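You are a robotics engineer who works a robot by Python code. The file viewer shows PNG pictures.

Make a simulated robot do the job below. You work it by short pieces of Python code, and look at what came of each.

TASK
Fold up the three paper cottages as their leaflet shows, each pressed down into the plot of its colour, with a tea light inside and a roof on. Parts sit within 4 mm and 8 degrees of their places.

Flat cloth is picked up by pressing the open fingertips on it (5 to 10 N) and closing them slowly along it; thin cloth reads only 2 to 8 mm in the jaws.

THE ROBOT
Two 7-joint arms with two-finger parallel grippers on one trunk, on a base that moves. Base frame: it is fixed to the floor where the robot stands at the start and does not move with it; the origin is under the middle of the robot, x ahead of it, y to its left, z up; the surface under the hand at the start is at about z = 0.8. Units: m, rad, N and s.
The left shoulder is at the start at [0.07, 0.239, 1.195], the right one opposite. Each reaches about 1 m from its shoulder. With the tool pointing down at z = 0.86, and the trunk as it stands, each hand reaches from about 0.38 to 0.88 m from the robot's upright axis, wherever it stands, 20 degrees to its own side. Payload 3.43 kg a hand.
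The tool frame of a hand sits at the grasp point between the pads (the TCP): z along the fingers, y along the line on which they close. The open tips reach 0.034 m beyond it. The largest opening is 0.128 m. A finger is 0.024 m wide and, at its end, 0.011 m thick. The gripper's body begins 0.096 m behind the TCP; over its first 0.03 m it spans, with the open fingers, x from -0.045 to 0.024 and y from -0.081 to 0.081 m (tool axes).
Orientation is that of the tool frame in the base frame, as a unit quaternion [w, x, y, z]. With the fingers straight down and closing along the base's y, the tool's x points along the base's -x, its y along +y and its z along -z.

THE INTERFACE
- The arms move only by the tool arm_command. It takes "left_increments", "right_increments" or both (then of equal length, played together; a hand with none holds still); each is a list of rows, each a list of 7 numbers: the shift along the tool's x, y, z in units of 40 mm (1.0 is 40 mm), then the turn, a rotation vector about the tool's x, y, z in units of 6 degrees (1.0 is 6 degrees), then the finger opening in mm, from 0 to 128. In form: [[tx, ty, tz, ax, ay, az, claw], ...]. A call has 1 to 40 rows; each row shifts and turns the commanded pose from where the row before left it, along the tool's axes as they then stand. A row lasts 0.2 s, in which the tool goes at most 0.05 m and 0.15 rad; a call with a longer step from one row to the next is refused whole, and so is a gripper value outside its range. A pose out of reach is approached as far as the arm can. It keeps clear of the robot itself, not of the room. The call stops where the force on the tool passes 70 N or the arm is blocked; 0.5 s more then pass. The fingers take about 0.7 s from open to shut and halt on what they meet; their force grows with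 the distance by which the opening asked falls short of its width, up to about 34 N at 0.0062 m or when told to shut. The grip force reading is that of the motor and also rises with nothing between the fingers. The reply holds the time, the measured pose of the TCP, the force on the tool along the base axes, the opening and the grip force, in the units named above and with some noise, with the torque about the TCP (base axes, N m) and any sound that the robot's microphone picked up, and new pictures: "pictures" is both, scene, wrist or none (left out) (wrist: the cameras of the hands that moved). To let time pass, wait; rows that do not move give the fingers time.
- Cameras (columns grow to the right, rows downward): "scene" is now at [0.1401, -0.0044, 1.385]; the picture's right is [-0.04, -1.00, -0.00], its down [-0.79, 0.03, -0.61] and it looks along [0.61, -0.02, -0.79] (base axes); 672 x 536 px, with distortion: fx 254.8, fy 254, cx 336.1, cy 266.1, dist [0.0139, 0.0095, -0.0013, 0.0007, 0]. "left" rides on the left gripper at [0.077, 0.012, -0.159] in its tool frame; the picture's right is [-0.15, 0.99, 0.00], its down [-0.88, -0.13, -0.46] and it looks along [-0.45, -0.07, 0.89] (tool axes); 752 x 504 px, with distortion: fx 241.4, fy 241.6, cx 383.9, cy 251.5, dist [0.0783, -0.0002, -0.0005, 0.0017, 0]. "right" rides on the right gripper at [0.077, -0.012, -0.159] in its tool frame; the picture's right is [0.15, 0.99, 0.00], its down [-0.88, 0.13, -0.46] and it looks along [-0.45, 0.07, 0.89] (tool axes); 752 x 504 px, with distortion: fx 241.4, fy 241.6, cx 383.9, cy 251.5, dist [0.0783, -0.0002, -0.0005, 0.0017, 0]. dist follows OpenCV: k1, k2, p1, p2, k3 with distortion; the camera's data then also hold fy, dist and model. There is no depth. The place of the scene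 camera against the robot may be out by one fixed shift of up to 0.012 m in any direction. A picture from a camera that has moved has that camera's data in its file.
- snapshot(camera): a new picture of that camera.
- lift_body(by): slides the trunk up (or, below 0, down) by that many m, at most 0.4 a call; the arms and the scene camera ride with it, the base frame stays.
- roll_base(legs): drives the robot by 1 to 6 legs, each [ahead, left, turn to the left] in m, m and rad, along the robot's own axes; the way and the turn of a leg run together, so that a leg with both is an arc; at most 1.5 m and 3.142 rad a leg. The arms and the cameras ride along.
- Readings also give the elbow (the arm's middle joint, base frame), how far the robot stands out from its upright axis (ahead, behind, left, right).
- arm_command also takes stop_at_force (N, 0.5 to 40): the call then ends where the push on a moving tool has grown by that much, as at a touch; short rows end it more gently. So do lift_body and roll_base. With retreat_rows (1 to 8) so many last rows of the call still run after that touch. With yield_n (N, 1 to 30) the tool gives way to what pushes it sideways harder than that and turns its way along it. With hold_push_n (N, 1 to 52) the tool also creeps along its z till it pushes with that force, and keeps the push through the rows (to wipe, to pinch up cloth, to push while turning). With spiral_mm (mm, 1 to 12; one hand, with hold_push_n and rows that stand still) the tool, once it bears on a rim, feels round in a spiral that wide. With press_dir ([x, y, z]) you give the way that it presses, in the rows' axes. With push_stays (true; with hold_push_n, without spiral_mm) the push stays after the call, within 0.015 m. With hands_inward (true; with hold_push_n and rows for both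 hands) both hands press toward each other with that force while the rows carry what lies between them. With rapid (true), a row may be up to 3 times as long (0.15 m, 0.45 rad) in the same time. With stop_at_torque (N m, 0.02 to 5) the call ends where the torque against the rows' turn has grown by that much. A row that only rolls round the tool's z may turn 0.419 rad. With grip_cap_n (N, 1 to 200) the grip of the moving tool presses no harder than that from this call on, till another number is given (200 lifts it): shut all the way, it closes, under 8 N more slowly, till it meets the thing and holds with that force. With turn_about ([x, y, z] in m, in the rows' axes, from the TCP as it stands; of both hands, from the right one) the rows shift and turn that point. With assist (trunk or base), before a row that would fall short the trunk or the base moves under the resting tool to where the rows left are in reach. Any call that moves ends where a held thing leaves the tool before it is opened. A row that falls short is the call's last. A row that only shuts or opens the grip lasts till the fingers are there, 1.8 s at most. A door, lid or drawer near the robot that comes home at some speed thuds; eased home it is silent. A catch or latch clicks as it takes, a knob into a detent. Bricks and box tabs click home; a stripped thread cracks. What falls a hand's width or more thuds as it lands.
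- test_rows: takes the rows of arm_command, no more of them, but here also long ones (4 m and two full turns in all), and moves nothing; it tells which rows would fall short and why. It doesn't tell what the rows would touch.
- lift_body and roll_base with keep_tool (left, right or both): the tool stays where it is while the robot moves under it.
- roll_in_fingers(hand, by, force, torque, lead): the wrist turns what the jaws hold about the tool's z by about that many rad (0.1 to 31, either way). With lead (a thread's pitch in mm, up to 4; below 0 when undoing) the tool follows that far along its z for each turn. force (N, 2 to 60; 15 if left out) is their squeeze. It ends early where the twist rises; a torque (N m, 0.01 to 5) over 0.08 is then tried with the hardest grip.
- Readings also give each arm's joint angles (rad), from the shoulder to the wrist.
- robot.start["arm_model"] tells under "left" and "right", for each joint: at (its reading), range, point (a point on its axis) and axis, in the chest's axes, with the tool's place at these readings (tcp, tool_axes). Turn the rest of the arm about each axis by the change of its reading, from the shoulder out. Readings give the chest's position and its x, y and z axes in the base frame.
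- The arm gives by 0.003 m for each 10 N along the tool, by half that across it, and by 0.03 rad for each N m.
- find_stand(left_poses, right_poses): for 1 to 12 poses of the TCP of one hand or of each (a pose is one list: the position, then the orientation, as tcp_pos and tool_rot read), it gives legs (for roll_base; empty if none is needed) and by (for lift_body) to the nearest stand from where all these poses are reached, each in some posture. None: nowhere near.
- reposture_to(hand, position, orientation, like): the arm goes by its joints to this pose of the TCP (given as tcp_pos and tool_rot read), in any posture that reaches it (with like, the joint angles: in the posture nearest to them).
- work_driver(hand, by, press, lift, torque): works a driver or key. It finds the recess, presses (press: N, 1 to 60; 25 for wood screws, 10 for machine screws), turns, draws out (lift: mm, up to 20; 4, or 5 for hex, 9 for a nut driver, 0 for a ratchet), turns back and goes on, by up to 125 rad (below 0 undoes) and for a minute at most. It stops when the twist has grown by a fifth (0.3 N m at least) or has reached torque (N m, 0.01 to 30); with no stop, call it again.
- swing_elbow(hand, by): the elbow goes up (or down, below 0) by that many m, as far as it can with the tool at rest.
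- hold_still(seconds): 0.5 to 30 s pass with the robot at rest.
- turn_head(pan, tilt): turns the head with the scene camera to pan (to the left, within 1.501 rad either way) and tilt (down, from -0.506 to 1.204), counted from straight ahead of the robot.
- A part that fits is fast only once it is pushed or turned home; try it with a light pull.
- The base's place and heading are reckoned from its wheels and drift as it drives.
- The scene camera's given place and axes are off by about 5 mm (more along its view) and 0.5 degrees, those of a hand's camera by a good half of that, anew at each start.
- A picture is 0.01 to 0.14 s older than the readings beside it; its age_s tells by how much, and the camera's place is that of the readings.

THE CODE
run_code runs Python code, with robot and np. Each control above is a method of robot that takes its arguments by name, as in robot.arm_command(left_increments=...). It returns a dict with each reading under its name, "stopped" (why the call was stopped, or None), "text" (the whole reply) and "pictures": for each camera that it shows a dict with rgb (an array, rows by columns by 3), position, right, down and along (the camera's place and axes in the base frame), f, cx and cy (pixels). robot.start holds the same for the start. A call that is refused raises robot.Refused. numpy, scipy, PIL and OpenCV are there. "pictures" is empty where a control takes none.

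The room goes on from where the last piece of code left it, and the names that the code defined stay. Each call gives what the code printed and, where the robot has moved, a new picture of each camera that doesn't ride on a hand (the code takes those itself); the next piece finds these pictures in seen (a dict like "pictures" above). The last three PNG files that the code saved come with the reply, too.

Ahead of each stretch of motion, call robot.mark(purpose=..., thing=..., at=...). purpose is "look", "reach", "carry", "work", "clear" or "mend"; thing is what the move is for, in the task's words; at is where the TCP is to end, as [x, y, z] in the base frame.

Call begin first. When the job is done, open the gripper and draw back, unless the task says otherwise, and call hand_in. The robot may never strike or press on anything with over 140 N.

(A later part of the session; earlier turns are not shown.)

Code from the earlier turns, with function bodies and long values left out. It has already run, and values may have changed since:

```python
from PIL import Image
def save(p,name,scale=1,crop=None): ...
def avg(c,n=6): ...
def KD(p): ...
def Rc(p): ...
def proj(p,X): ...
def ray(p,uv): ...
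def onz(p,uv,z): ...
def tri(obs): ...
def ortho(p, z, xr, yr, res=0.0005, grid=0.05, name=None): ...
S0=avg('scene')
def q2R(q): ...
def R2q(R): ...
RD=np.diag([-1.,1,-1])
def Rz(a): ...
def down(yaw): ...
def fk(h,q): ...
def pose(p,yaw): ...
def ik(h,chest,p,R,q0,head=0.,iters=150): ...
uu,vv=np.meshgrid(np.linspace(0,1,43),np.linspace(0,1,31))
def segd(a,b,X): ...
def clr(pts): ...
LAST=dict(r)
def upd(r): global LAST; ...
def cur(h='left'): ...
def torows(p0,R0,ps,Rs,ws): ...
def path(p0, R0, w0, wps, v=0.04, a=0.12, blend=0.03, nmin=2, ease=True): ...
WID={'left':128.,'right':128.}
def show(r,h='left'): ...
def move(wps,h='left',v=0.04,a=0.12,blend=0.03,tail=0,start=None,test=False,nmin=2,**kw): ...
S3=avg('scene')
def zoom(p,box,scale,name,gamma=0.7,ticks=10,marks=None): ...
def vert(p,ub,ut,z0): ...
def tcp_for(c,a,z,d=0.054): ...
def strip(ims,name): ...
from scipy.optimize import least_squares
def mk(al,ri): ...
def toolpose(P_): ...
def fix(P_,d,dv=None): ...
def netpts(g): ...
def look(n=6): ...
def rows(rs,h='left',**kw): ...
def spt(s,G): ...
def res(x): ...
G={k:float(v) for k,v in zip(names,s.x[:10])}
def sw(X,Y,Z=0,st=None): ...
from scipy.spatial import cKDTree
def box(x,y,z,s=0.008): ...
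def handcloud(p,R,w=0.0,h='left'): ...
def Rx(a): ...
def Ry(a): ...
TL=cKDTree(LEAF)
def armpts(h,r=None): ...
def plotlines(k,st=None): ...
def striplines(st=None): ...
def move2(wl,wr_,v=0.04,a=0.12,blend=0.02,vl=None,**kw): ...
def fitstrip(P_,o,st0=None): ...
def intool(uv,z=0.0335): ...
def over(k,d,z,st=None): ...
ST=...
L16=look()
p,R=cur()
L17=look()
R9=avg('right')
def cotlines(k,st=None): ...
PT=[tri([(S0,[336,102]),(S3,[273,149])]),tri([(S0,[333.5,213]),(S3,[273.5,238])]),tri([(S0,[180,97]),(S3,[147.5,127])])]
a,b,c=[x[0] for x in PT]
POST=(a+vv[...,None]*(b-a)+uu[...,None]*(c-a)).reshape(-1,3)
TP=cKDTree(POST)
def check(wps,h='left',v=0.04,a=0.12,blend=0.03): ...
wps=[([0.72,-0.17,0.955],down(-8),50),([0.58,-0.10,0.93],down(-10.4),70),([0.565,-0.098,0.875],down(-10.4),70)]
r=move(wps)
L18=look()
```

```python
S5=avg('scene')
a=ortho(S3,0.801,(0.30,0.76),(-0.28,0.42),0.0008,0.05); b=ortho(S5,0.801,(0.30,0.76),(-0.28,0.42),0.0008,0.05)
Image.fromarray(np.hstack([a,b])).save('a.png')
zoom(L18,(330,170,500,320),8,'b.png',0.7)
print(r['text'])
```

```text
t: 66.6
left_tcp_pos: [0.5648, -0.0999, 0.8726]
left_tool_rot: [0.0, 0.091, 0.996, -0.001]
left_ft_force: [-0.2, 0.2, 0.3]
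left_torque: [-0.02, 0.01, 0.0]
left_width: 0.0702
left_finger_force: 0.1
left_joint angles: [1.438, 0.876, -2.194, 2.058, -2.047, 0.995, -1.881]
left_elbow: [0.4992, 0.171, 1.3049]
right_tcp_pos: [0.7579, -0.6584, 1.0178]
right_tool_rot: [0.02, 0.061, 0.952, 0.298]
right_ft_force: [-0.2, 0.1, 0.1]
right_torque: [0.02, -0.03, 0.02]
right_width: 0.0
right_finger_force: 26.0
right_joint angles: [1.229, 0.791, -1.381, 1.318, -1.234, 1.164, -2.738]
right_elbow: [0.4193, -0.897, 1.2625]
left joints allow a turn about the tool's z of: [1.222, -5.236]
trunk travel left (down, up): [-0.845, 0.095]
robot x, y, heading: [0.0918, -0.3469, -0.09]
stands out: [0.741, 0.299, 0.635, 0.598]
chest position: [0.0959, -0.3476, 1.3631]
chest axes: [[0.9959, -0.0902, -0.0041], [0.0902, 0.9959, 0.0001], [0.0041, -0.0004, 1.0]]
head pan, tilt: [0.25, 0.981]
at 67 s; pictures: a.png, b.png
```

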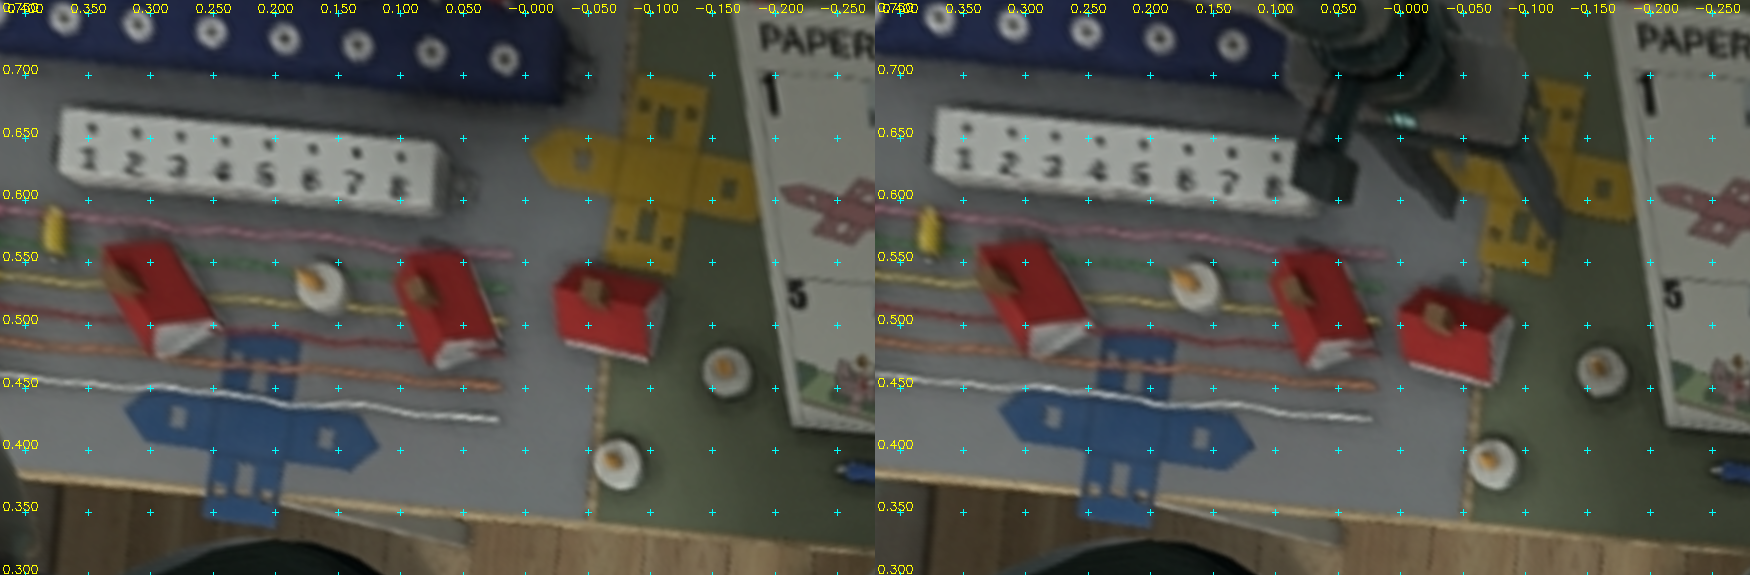

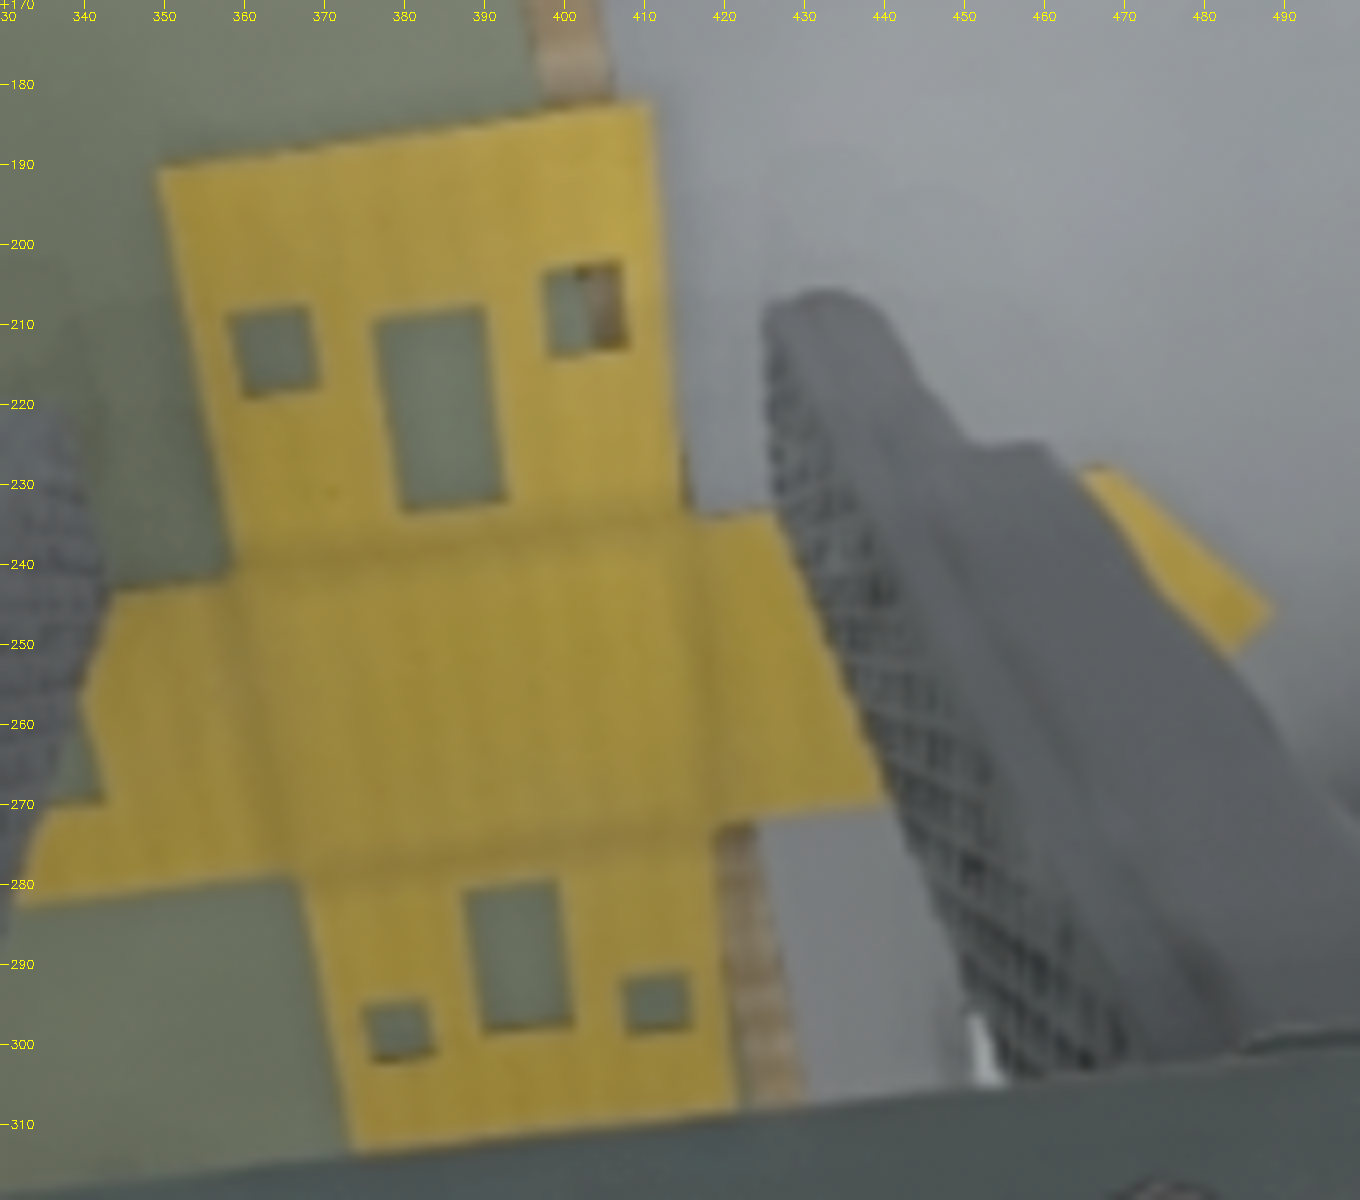

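```python
NA,NB,NW,NS,NT=0.0292,0.0234,0.0758,0.0825,0.1029
def fitnet(P_,o,x0,z=0.801):
    # net frame: X across the long walls, Y along the gables
    def res(x):
        X=np.array([Rz(x[2])@[k[0],k[1],0]+[x[0],x[1],z] for k in o]); return ((proj(P_,X)-np.array(list(o.values())))/0.6).ravel()
    s=least_squares(res,x0,x_scale=[1e-3,1e-3,1],loss='soft_l1'); print('net',s.x,'cost',round(s.cost,1),len(s.fun)); return s.x
NY=fitnet(L18,{(-NW,-NA):(349,190.5),(-NW,NA):(410.6,182),(-NB,-NA):(358.4,241.5),(-NB,NA):(415.8,234.3),(NB,-NA):(366.7,278.8),(NB,NA):(418.6,272.7),(0,NT):(489,245.5)},[0.61,-0.107,-10])
def npt(N,X,Y,z): return Rz(N[2])@[X,Y,0]+[N[0],N[1],z]
g=npt(NY,-0.051,0,0.838); print(g)
r=move([(g+[0,0,0.012],down(NY[2]),70),(g,down(NY[2]),70)],v=0.012,blend=0.005,tail=1)
L19=look(); print(cur()[0]); zoom(L19,(300,160,470,290),8,'a.png',0.7)
```

```text
net [  0.6153  -0.1077 -10.6649] cost 2.0 14
[ 0.5652 -0.0983  0.838 ]
t 68.1 stopped None p [ 0.5633 -0.0972  0.8399] yaw -11.02 zax [ 0.004 -0.    -1.   ] F [0.2, -0.4, 0.1] T [0.02, 0.01, -0.03] w 0.0702 gf 0.0
   > left joints allow a turn about the tool's z of: [1.222, -5.236]
[ 0.5648 -0.0981  0.8402]
at 68 s; pictures: scene, a.png
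```

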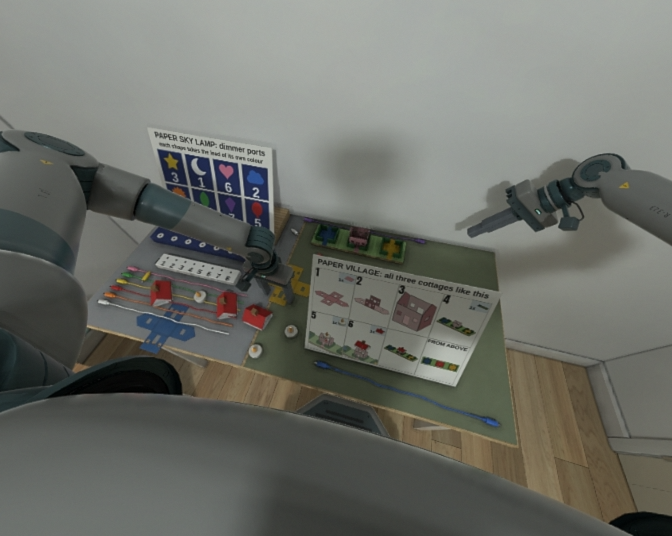

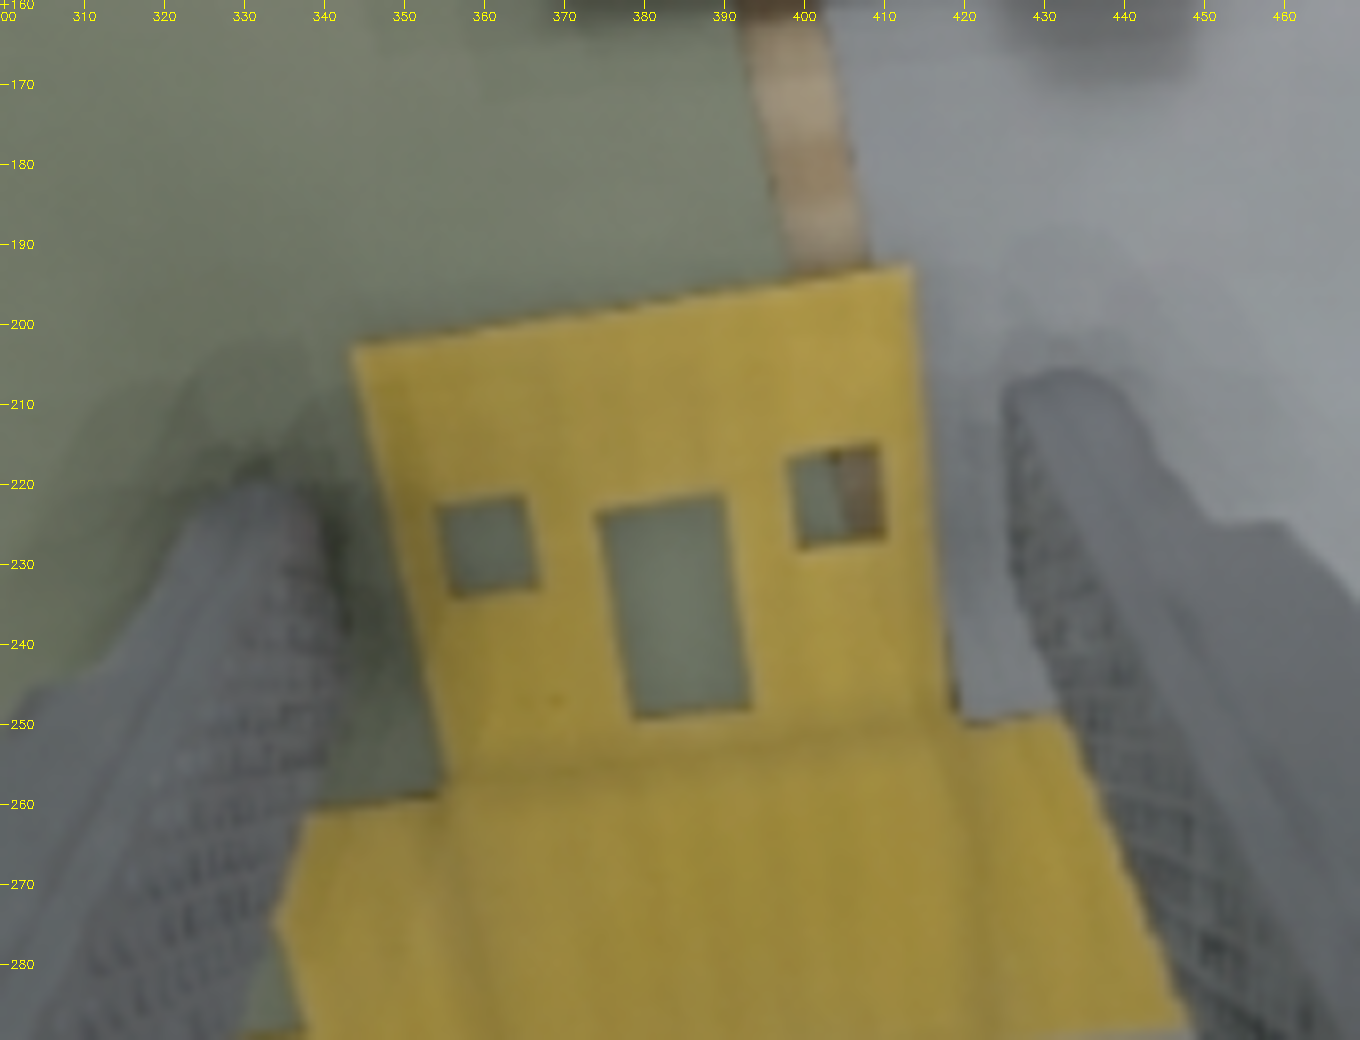

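```python
p,R=cur()
dz=(p[2]-0.8332)/0.04
r=rows([[0,-0.0005/0.04,dz*0.5,0,0,0,67],[0,0,dz*0.3,0,0,0,64],[0,0,dz*0.2,0,0,0,64],[0,0,0,0,0,0,64],[0,0,0,0,0,0,64]])
if r['left_ft_force'][2]<1.5: r=rows([[0,0,0.001/0.04,0,0,0,64],[0,0,0,0,0,0,64],[0,0,0,0,0,0,64]])
r=rows([[0,0,0,0,0,0,45],[0,0,0,0,0,0,45]],grip_cap_n=12)
L20=look(); zoom(L20,(300,160,470,290),8,'a.png',0.7)
```

```text
t 69.2 stopped None p [ 0.5656 -0.0973  0.835 ] yaw -11.02 zax [ 0.004 -0.002 -1.   ] F [-1.0, 0.6, 2.7] T [-0.09, 0.06, -0.03] w 0.0643 gf 0.1
   > left joints allow a turn about the tool's z of: [1.222, -5.236]
t 70.4 stopped None p [ 0.5658 -0.0975  0.835 ] yaw -11.02 zax [ 0.002 -0.    -1.   ] F [0.5, 1.2, 1.9] T [-0.01, -0.03, 0.0] w 0.0566 gf 10.2
   > left joints allow a turn about the tool's z of: [1.222, -5.236]
at 70 s; pictures: scene, a.png
```

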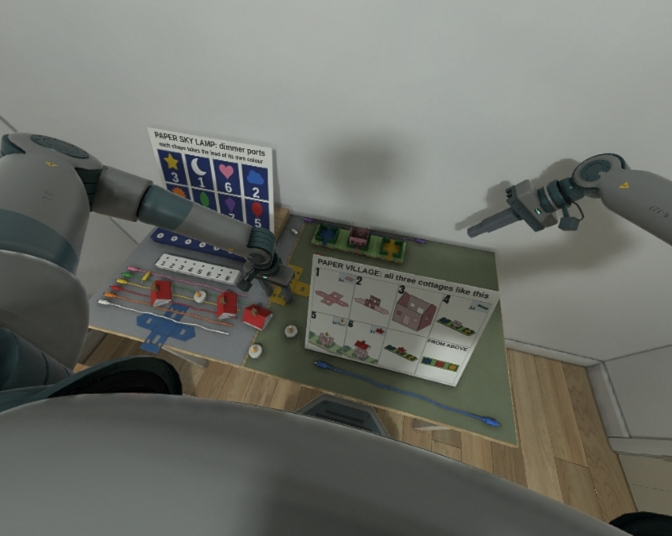

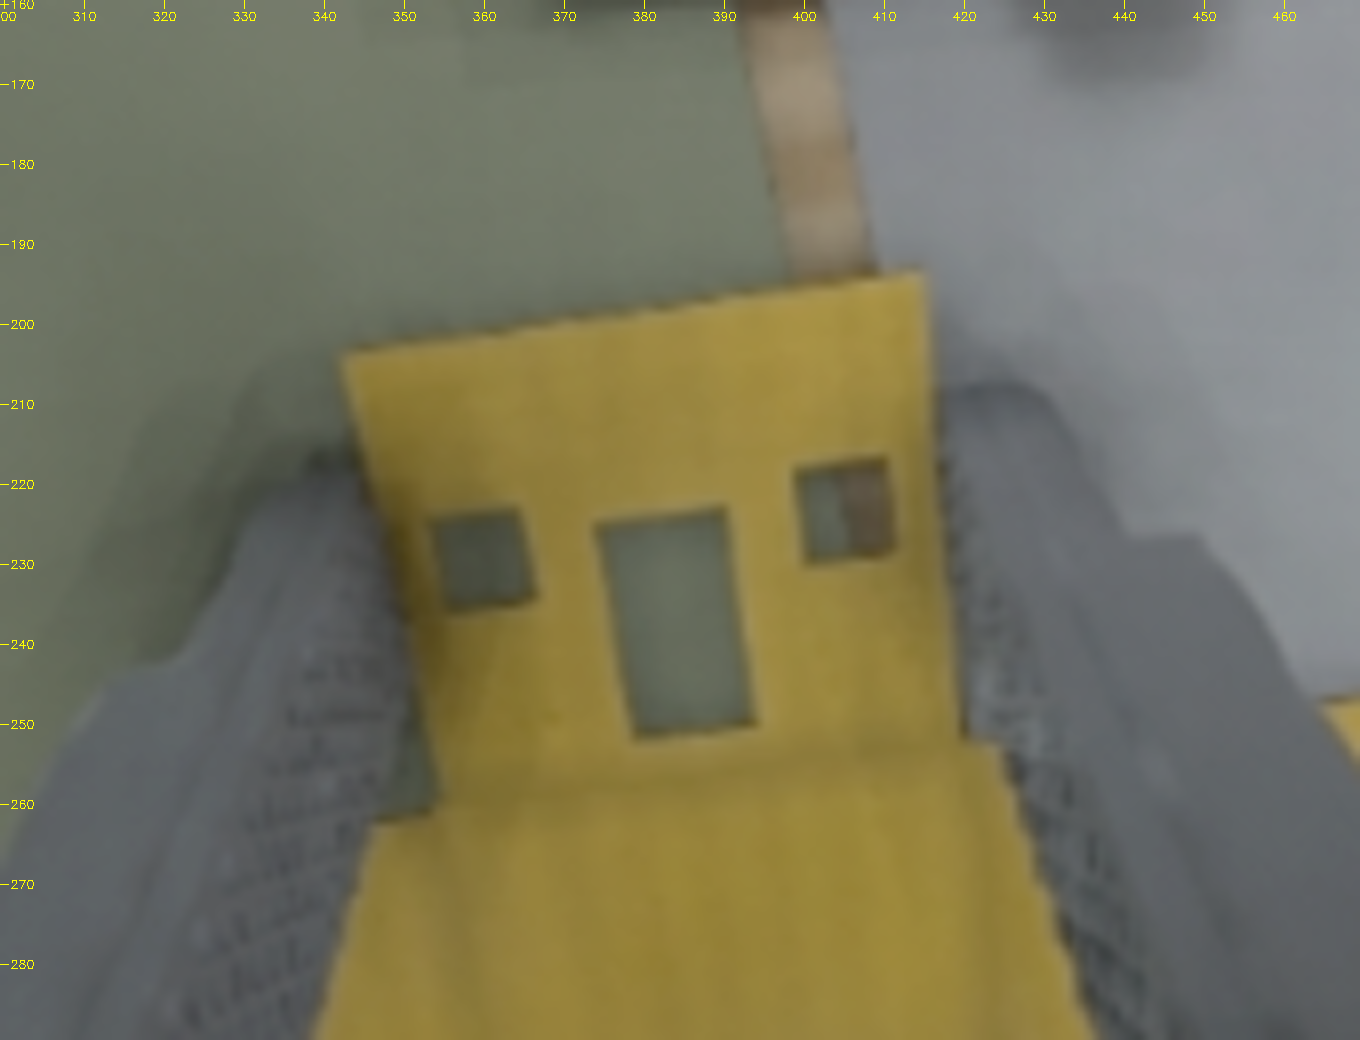

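```python
X=intool([[341.8,203.6],[415.3,193.3],[354.3,260.5],[420,252]]); print(X)
DY=0.0505
def dip(d,h,dx=-0.015):
    p=sw(dx-DY,-(G['P']+G['oy']+NA+d),0); p[2]=G['zs']+G['H']-h+0.034; return p
p,R=cur(); Rs_=down(ST[2])
wps=[(p+[0,0,0.06],R,45),([0.62,-0.125,0.935],R,45),([0.705,-0.185,0.945],Rs_,45),([0.705,-0.40,0.945],Rs_,45),([0.725,-0.53,0.93],Rs_,45),(dip(0.042,-0.012),Rs_,45)]
print(dip(0.042,-0.012),dip(0.021,0.029))
check(wps+[(dip(0.042,0),Rs_,45),(dip(0.021,0.029),Rs_,45)],blend=0.025)
```

```text
[[ 0.0246 -0.0291  0.0335]
 [ 0.0242  0.0293  0.0335]
 [-0.0277 -0.0297  0.0335]
 [-0.0277  0.0292  0.0335]]
[ 0.7345 -0.5473  0.8784] [ 0.7368 -0.5265  0.8374]
min clearance: leaflet, poster, wall, other hand, arm axis-leaflet, arm axis-poster [0.027 0.142 0.109 0.004 0.114 0.276] ik err 0.0 q [ 1.21 -0.26 -1.93  0.59 -1.56  1.14 -2.26]
20 every row is in reach
at 70 s; pictures: scene
```

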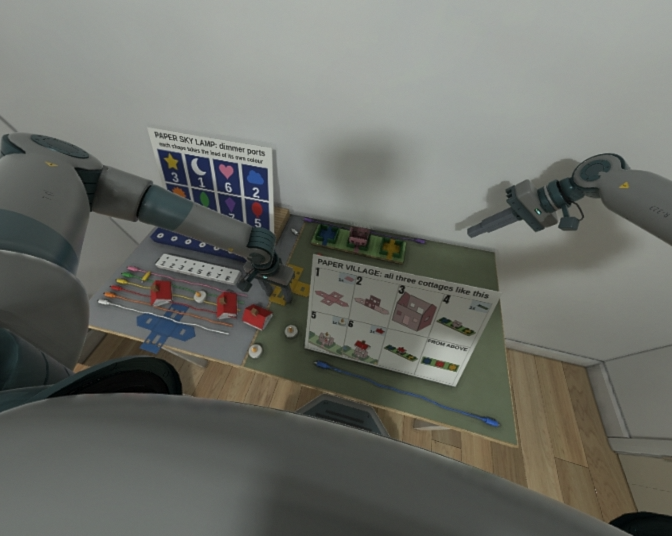

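```python
wr_=[([0.745,-0.755,1.04],Rz(0)@Rx(42)@RD,0)]
move(wr_,h='right',test=True)
robot.mark(purpose="carry",thing="yellow paper cottage",at=[float(v) for v in dip(0.042,-0.012)])
r=move2(wps,wr_,v=0.03,blend=0.025)
print(r['left_elbow'],r['left_joint angles'],clr(armpts('left')))
L21=look(); print(cur()[0]); zoom(L21,(250,150,700,330),4,'a.png',0.6,marks=striplines()); zoom(L21,(440,150,700,310),6,'b.png',0.6)
R10=avg('right'); save(R10,'r.png',2)
```

```text
5 right hand would fall short: row 4, 5 (row 4: joint 7 at its end (1 is at the shoulder); short by 0.007 m and 0.017 rad; another posture of the arm reaches the last pose; with assist the robot looks for a place from which the rows are in reach)
t 72.6 stopped None p [ 0.6042 -0.1195  0.9262] yaw -11.02 zax [ 0.  0. -1.] F [-0.9, -0.1, 0.1] T [0.01, 0.03, 0.01] w 0.0566 gf 9.8
   > right hand out of reach, approached as far as the arm can: row 5 (row 5: joint 7 at its end (1 is at the shoulder); short by 0.009 m and 0.017 rad)
   > left joints allow a turn about the tool's z of: [1.047, -5.061]
   > right joints allow a turn about the tool's z of: [5.934, 0.0]
t 72.6 stopped None p [ 0.747  -0.74    1.0386] yaw -1.16 zax [ 0.016  0.654 -0.756] F [0.4, -0.1, 0.1] T [-0.02, 0.01, -0.03] w 0.0 gf 26.6
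   > right hand out of reach, approached as far as the arm can: row 5 (row 5: joint 7 at its end (1 is at the shoulder); short by 0.009 m and 0.017 rad)
   > left joints allow a turn about the tool's z of: [1.047, -5.061]
   > right joints allow a turn about the tool's z of: [5.934, 0.0]
[0.5063, 0.1608, 1.3299] [1.504, 0.855, -2.091, 2.028, -1.892, 1.087, -1.977] 0.1514360006812829
[ 0.6063 -0.1205  0.9262]
at 73 s; pictures: scene, a.png, b.png, r.png
```

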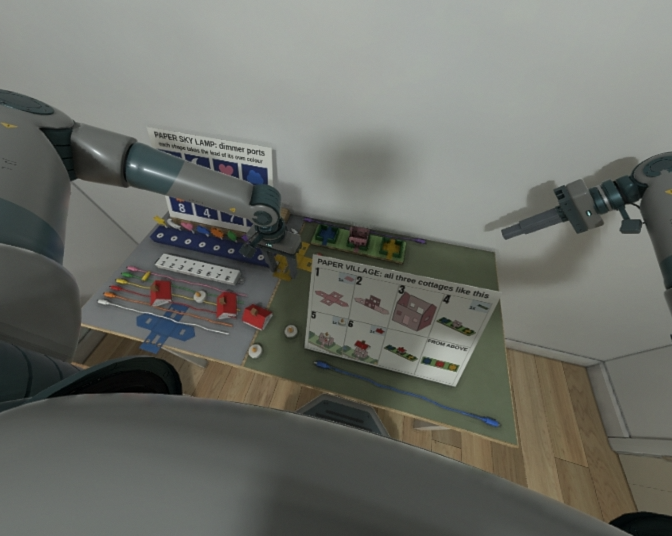

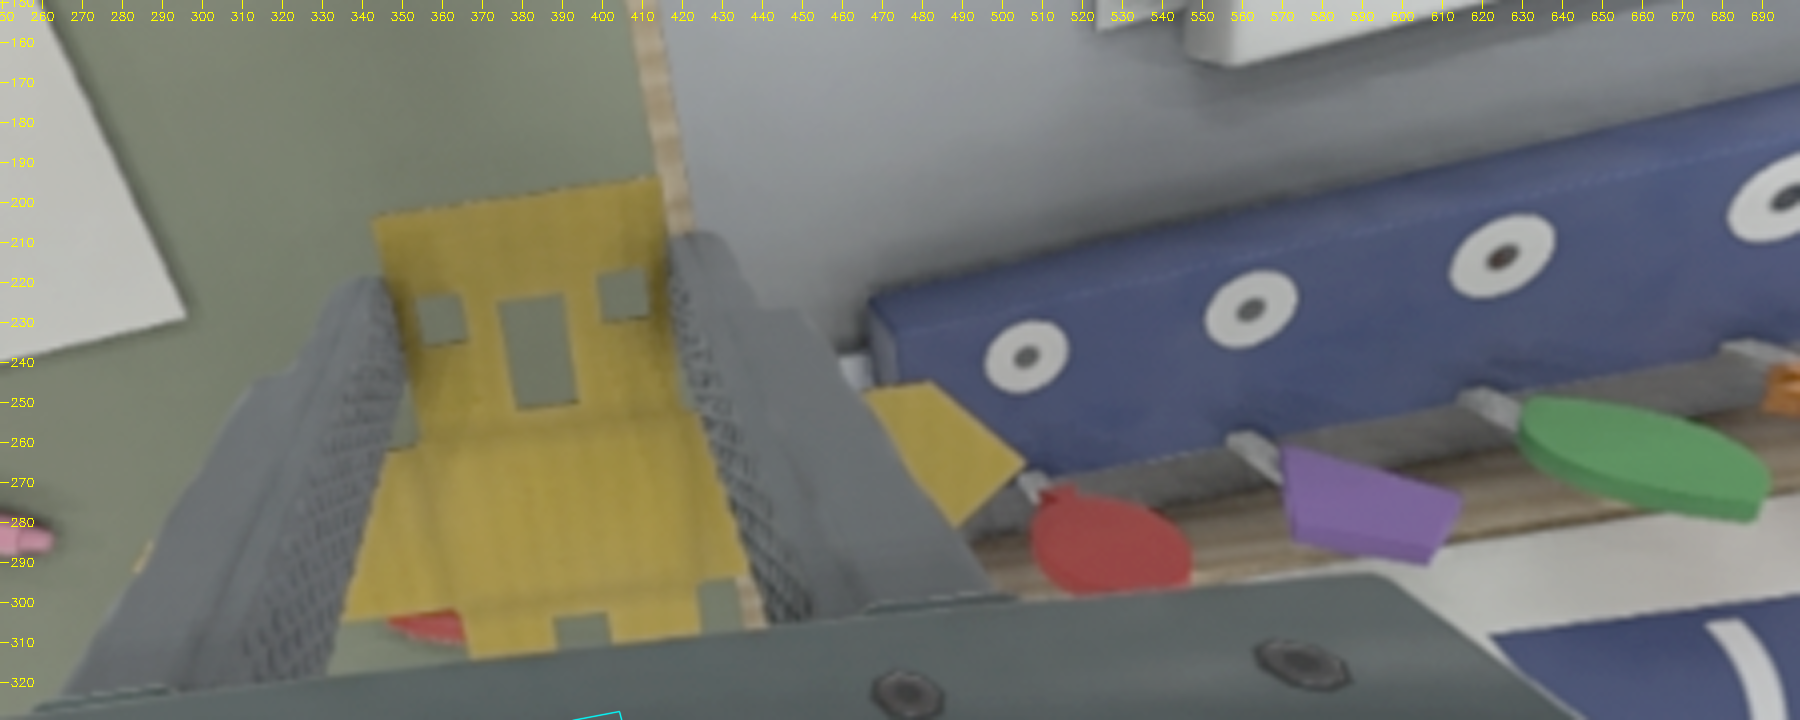

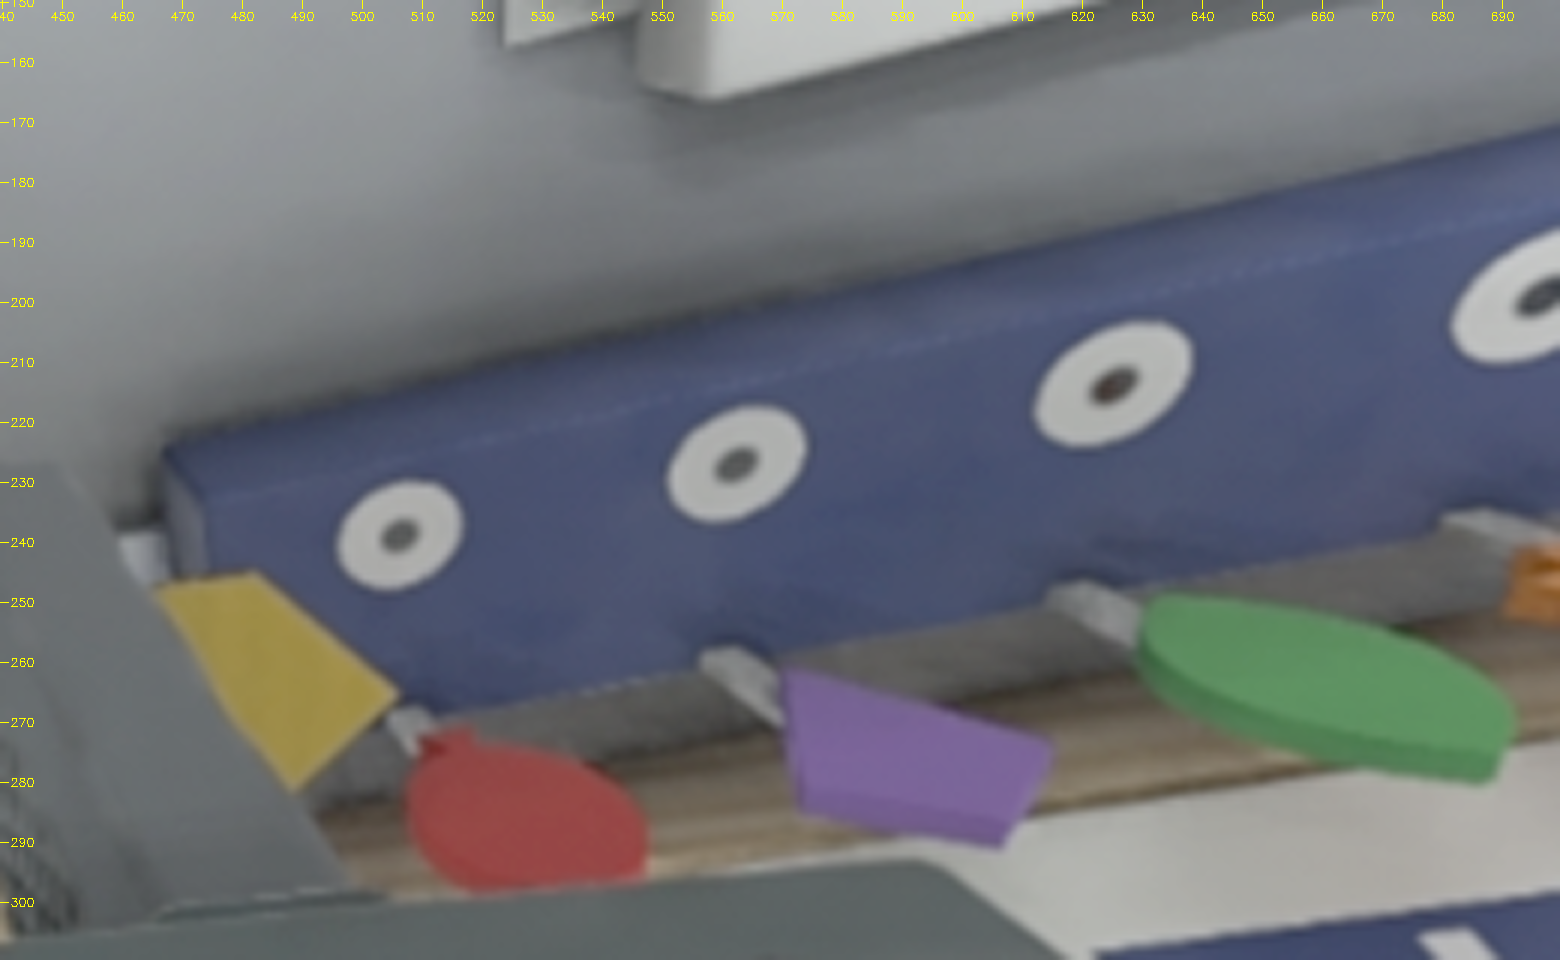

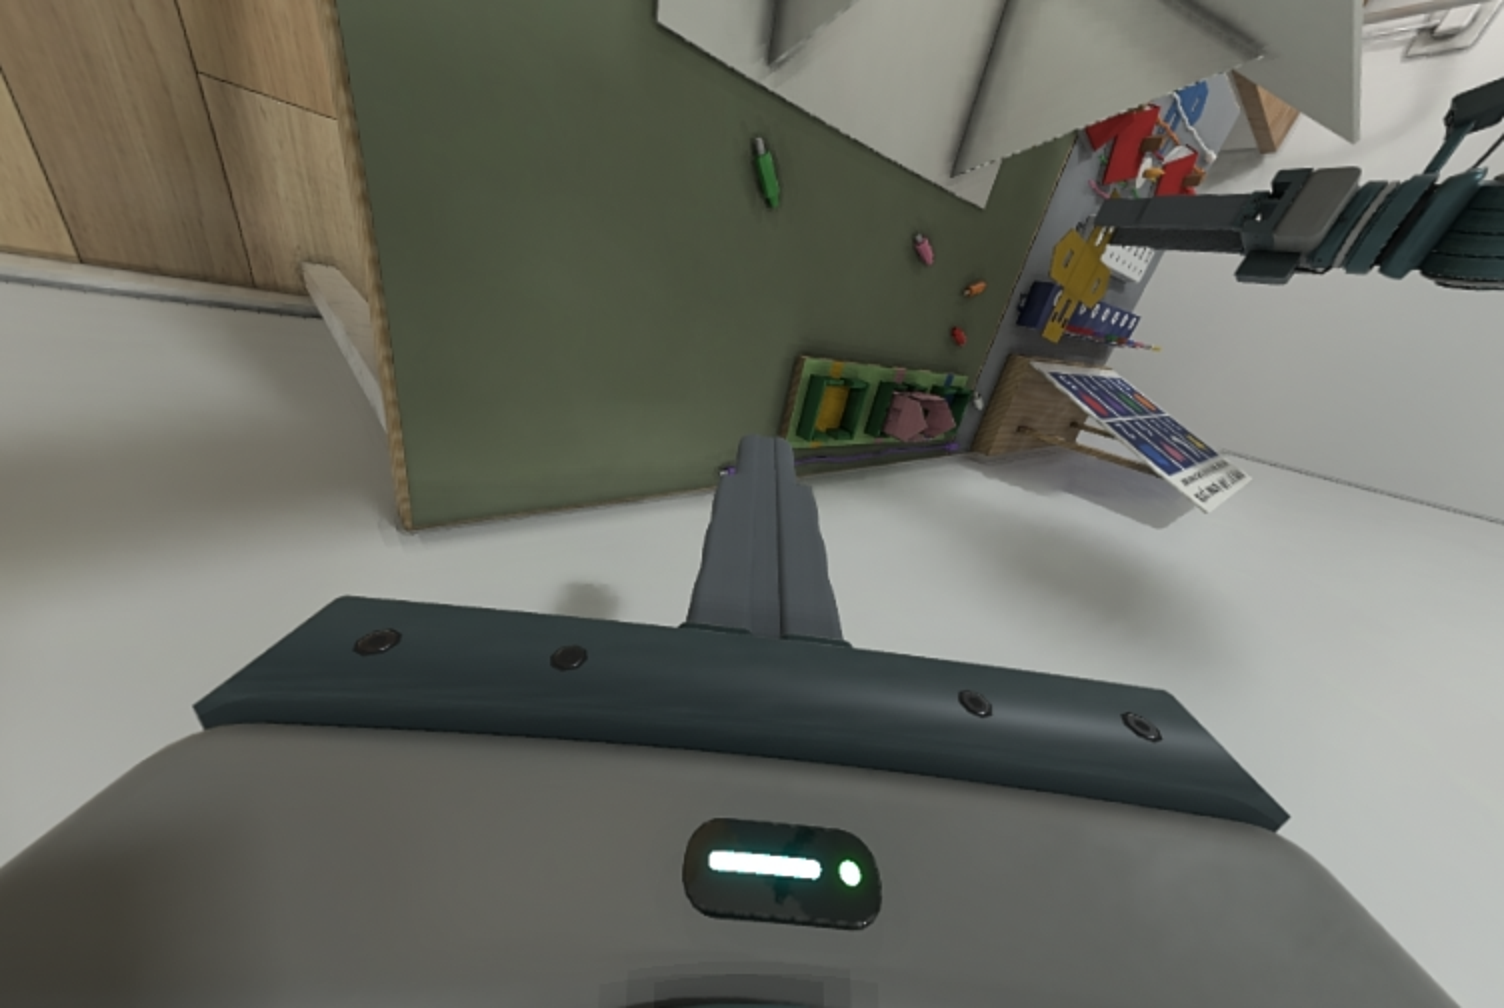

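```python
wps=[([0.705,-0.185,0.945],Rs_,45),([0.708,-0.40,0.945],Rs_,45),([0.725,-0.53,0.93],Rs_,45),(dip(0.042,-0.012),Rs_,45)]
check(wps,blend=0.025)
r=move(wps,v=0.032,blend=0.025)
print(r['left_elbow'],r['left_joint angles'],clr(armpts('left')))
L21=look(); print(cur()[0]); zoom(L21,(250,150,700,330),4,'a.png',0.6,marks=striplines()); zoom(L21,(440,150,700,310),6,'b.png',0.6)
R10=avg('right'); zoom(R10,(300,90,560,260),6,'c.png',0.7)
```

```text
min clearance: leaflet, poster, wall, other hand, arm axis-leaflet, arm axis-poster [0.025 0.142 0.109 0.073 0.143 0.276] ik err 0.0002 q [ 1.27 -0.26 -1.9   0.66 -1.56  1.19 -2.19]
16 every row is in reach
t 77.2 stopped None p [ 0.737  -0.546   0.8787] yaw -6.19 zax [ 0.004  0.002 -1.   ] F [-0.2, -0.4, -0.2] T [0.02, 0.0, -0.02] w 0.0566 gf 9.9
   > left joints allow a turn about the tool's z of: [0.698, -5.061]
[0.5559, -0.2814, 1.2435] [1.285, -0.237, -1.901, 0.721, -1.574, 1.187, -2.152] 0.14713870399791237
[ 0.737  -0.5456  0.8773]
at 77 s; pictures: scene, a.png, b.png, c.png
```

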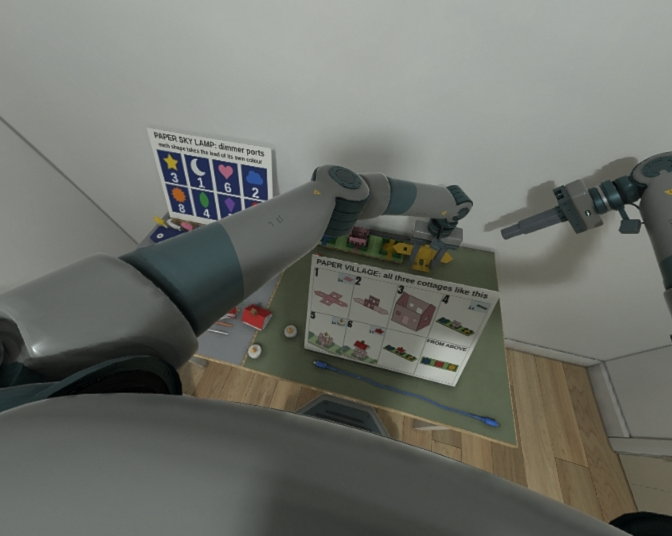

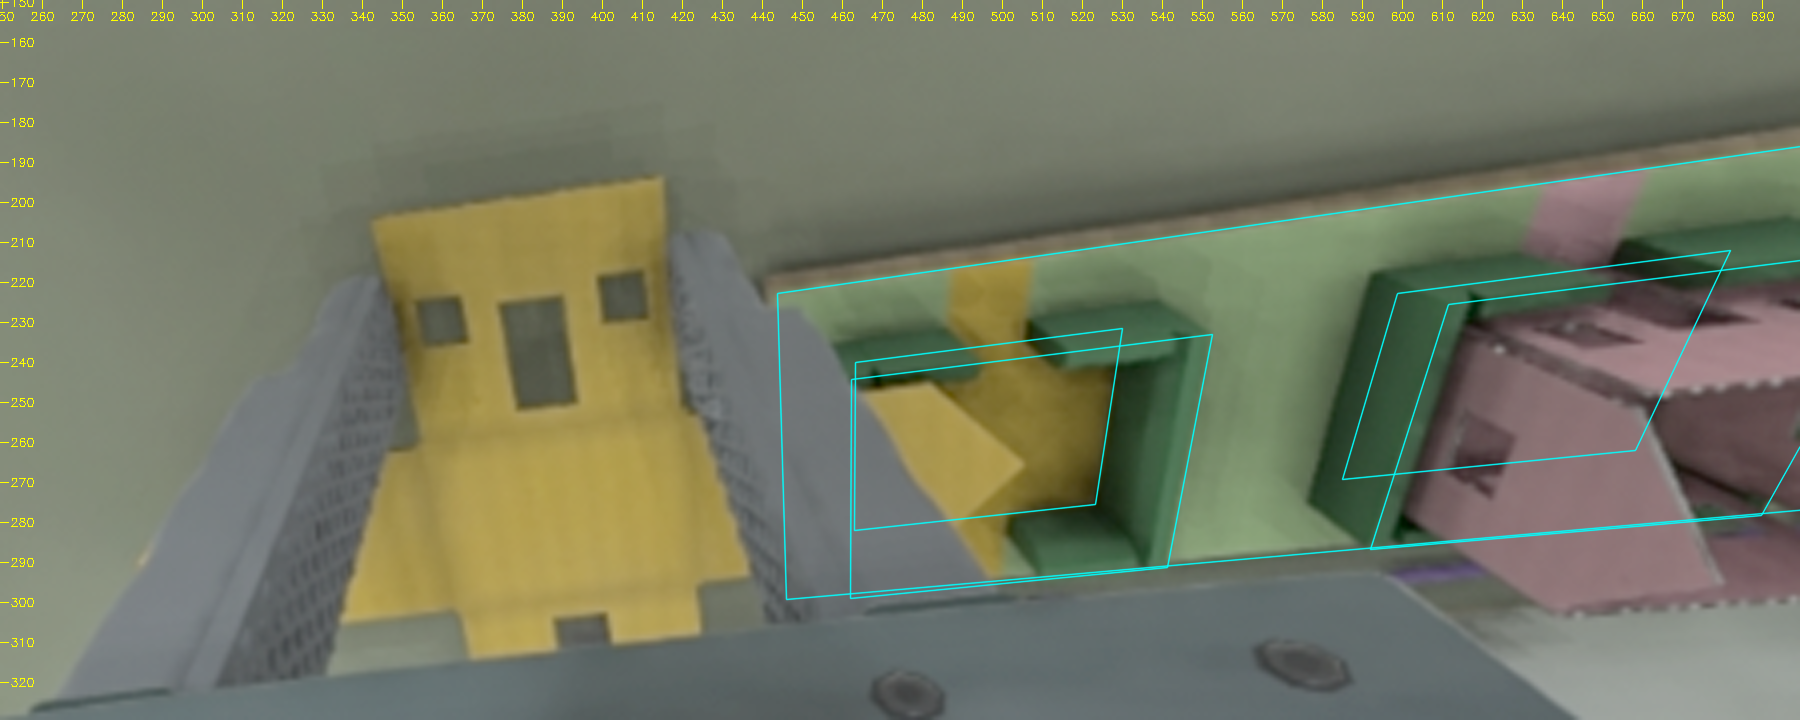

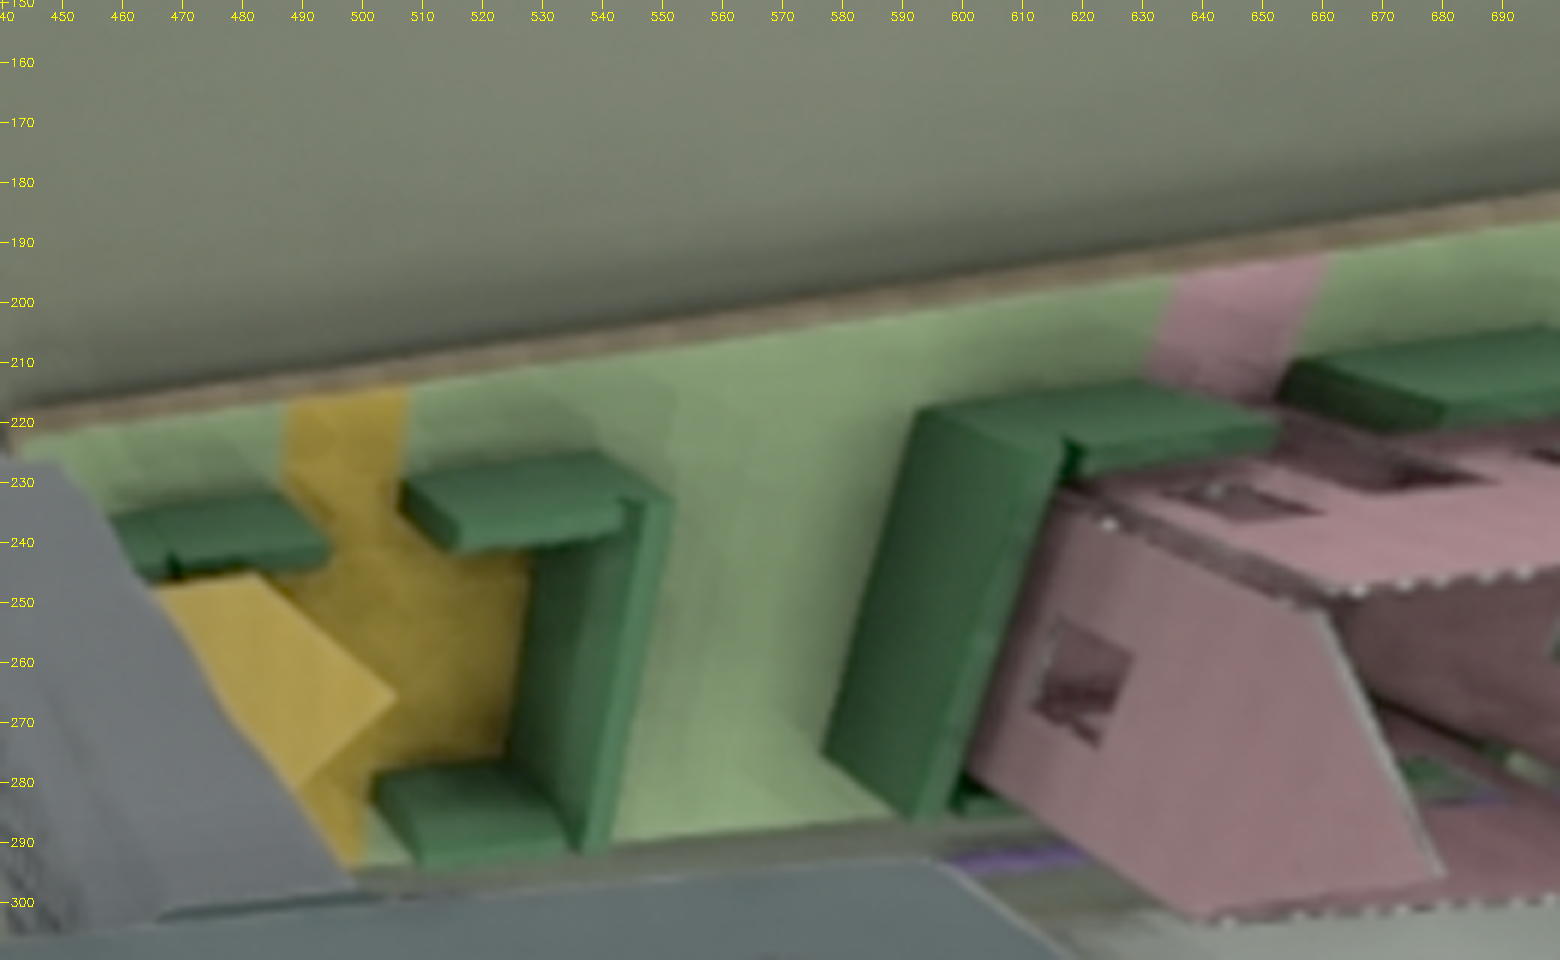

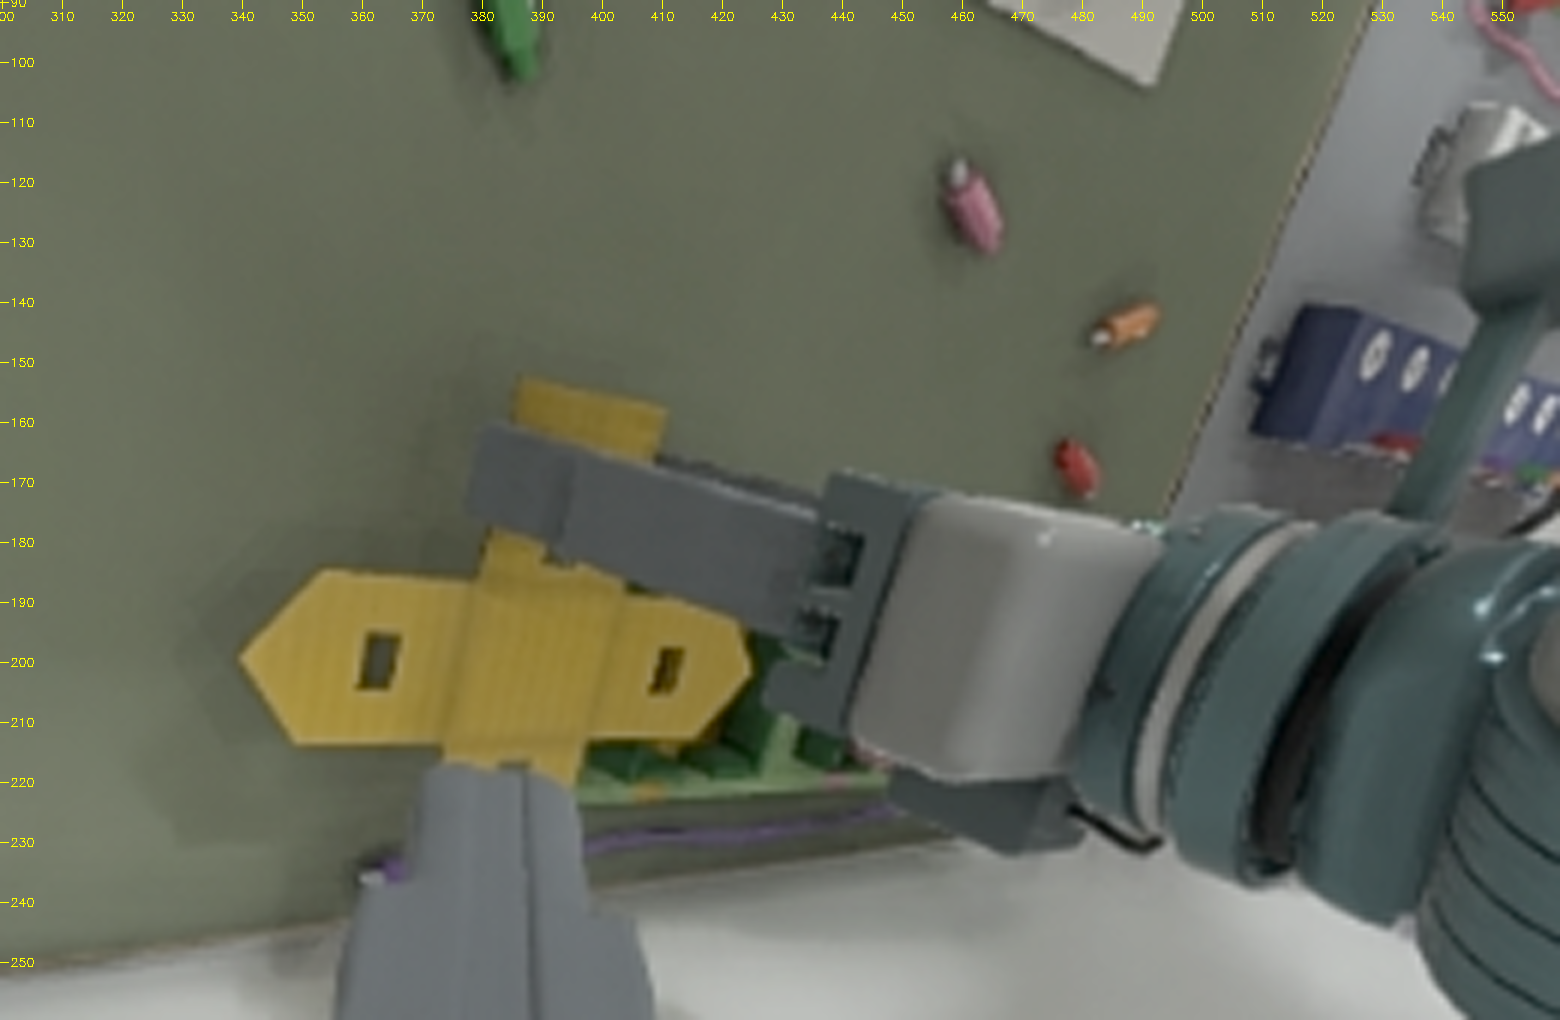

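```python
robot.mark(purpose="work",thing="yellow paper cottage",at=[float(v) for v in dip(0.021,0.029)])
r=move([(dip(0.042,0),Rs_,45),(dip(0.036,0.015),Rs_,45),(dip(0.028,0.024),Rs_,45),(dip(0.0215,0.029),Rs_,45)],v=0.005,blend=0.004,tail=1)
L22=look(); print(cur()[0]); zoom(L22,(250,150,600,330),5,'a.png',0.6,marks=striplines())
R10=avg('right'); zoom(R10,(300,90,560,260),6,'c.png',0.7)
```

```text
t 80.8 stopped None p [ 0.7343 -0.5251  0.8382] yaw -6.54 zax [ 0.004  0.002 -1.   ] F [0.8, -0.4, 0.9] T [0.01, 0.01, -0.03] w 0.0566 gf 10.5
   > left joints allow a turn about the tool's z of: [0.698, -5.236]
[ 0.7361 -0.5266  0.8373]
at 81 s; pictures: scene, a.png, c.png
```

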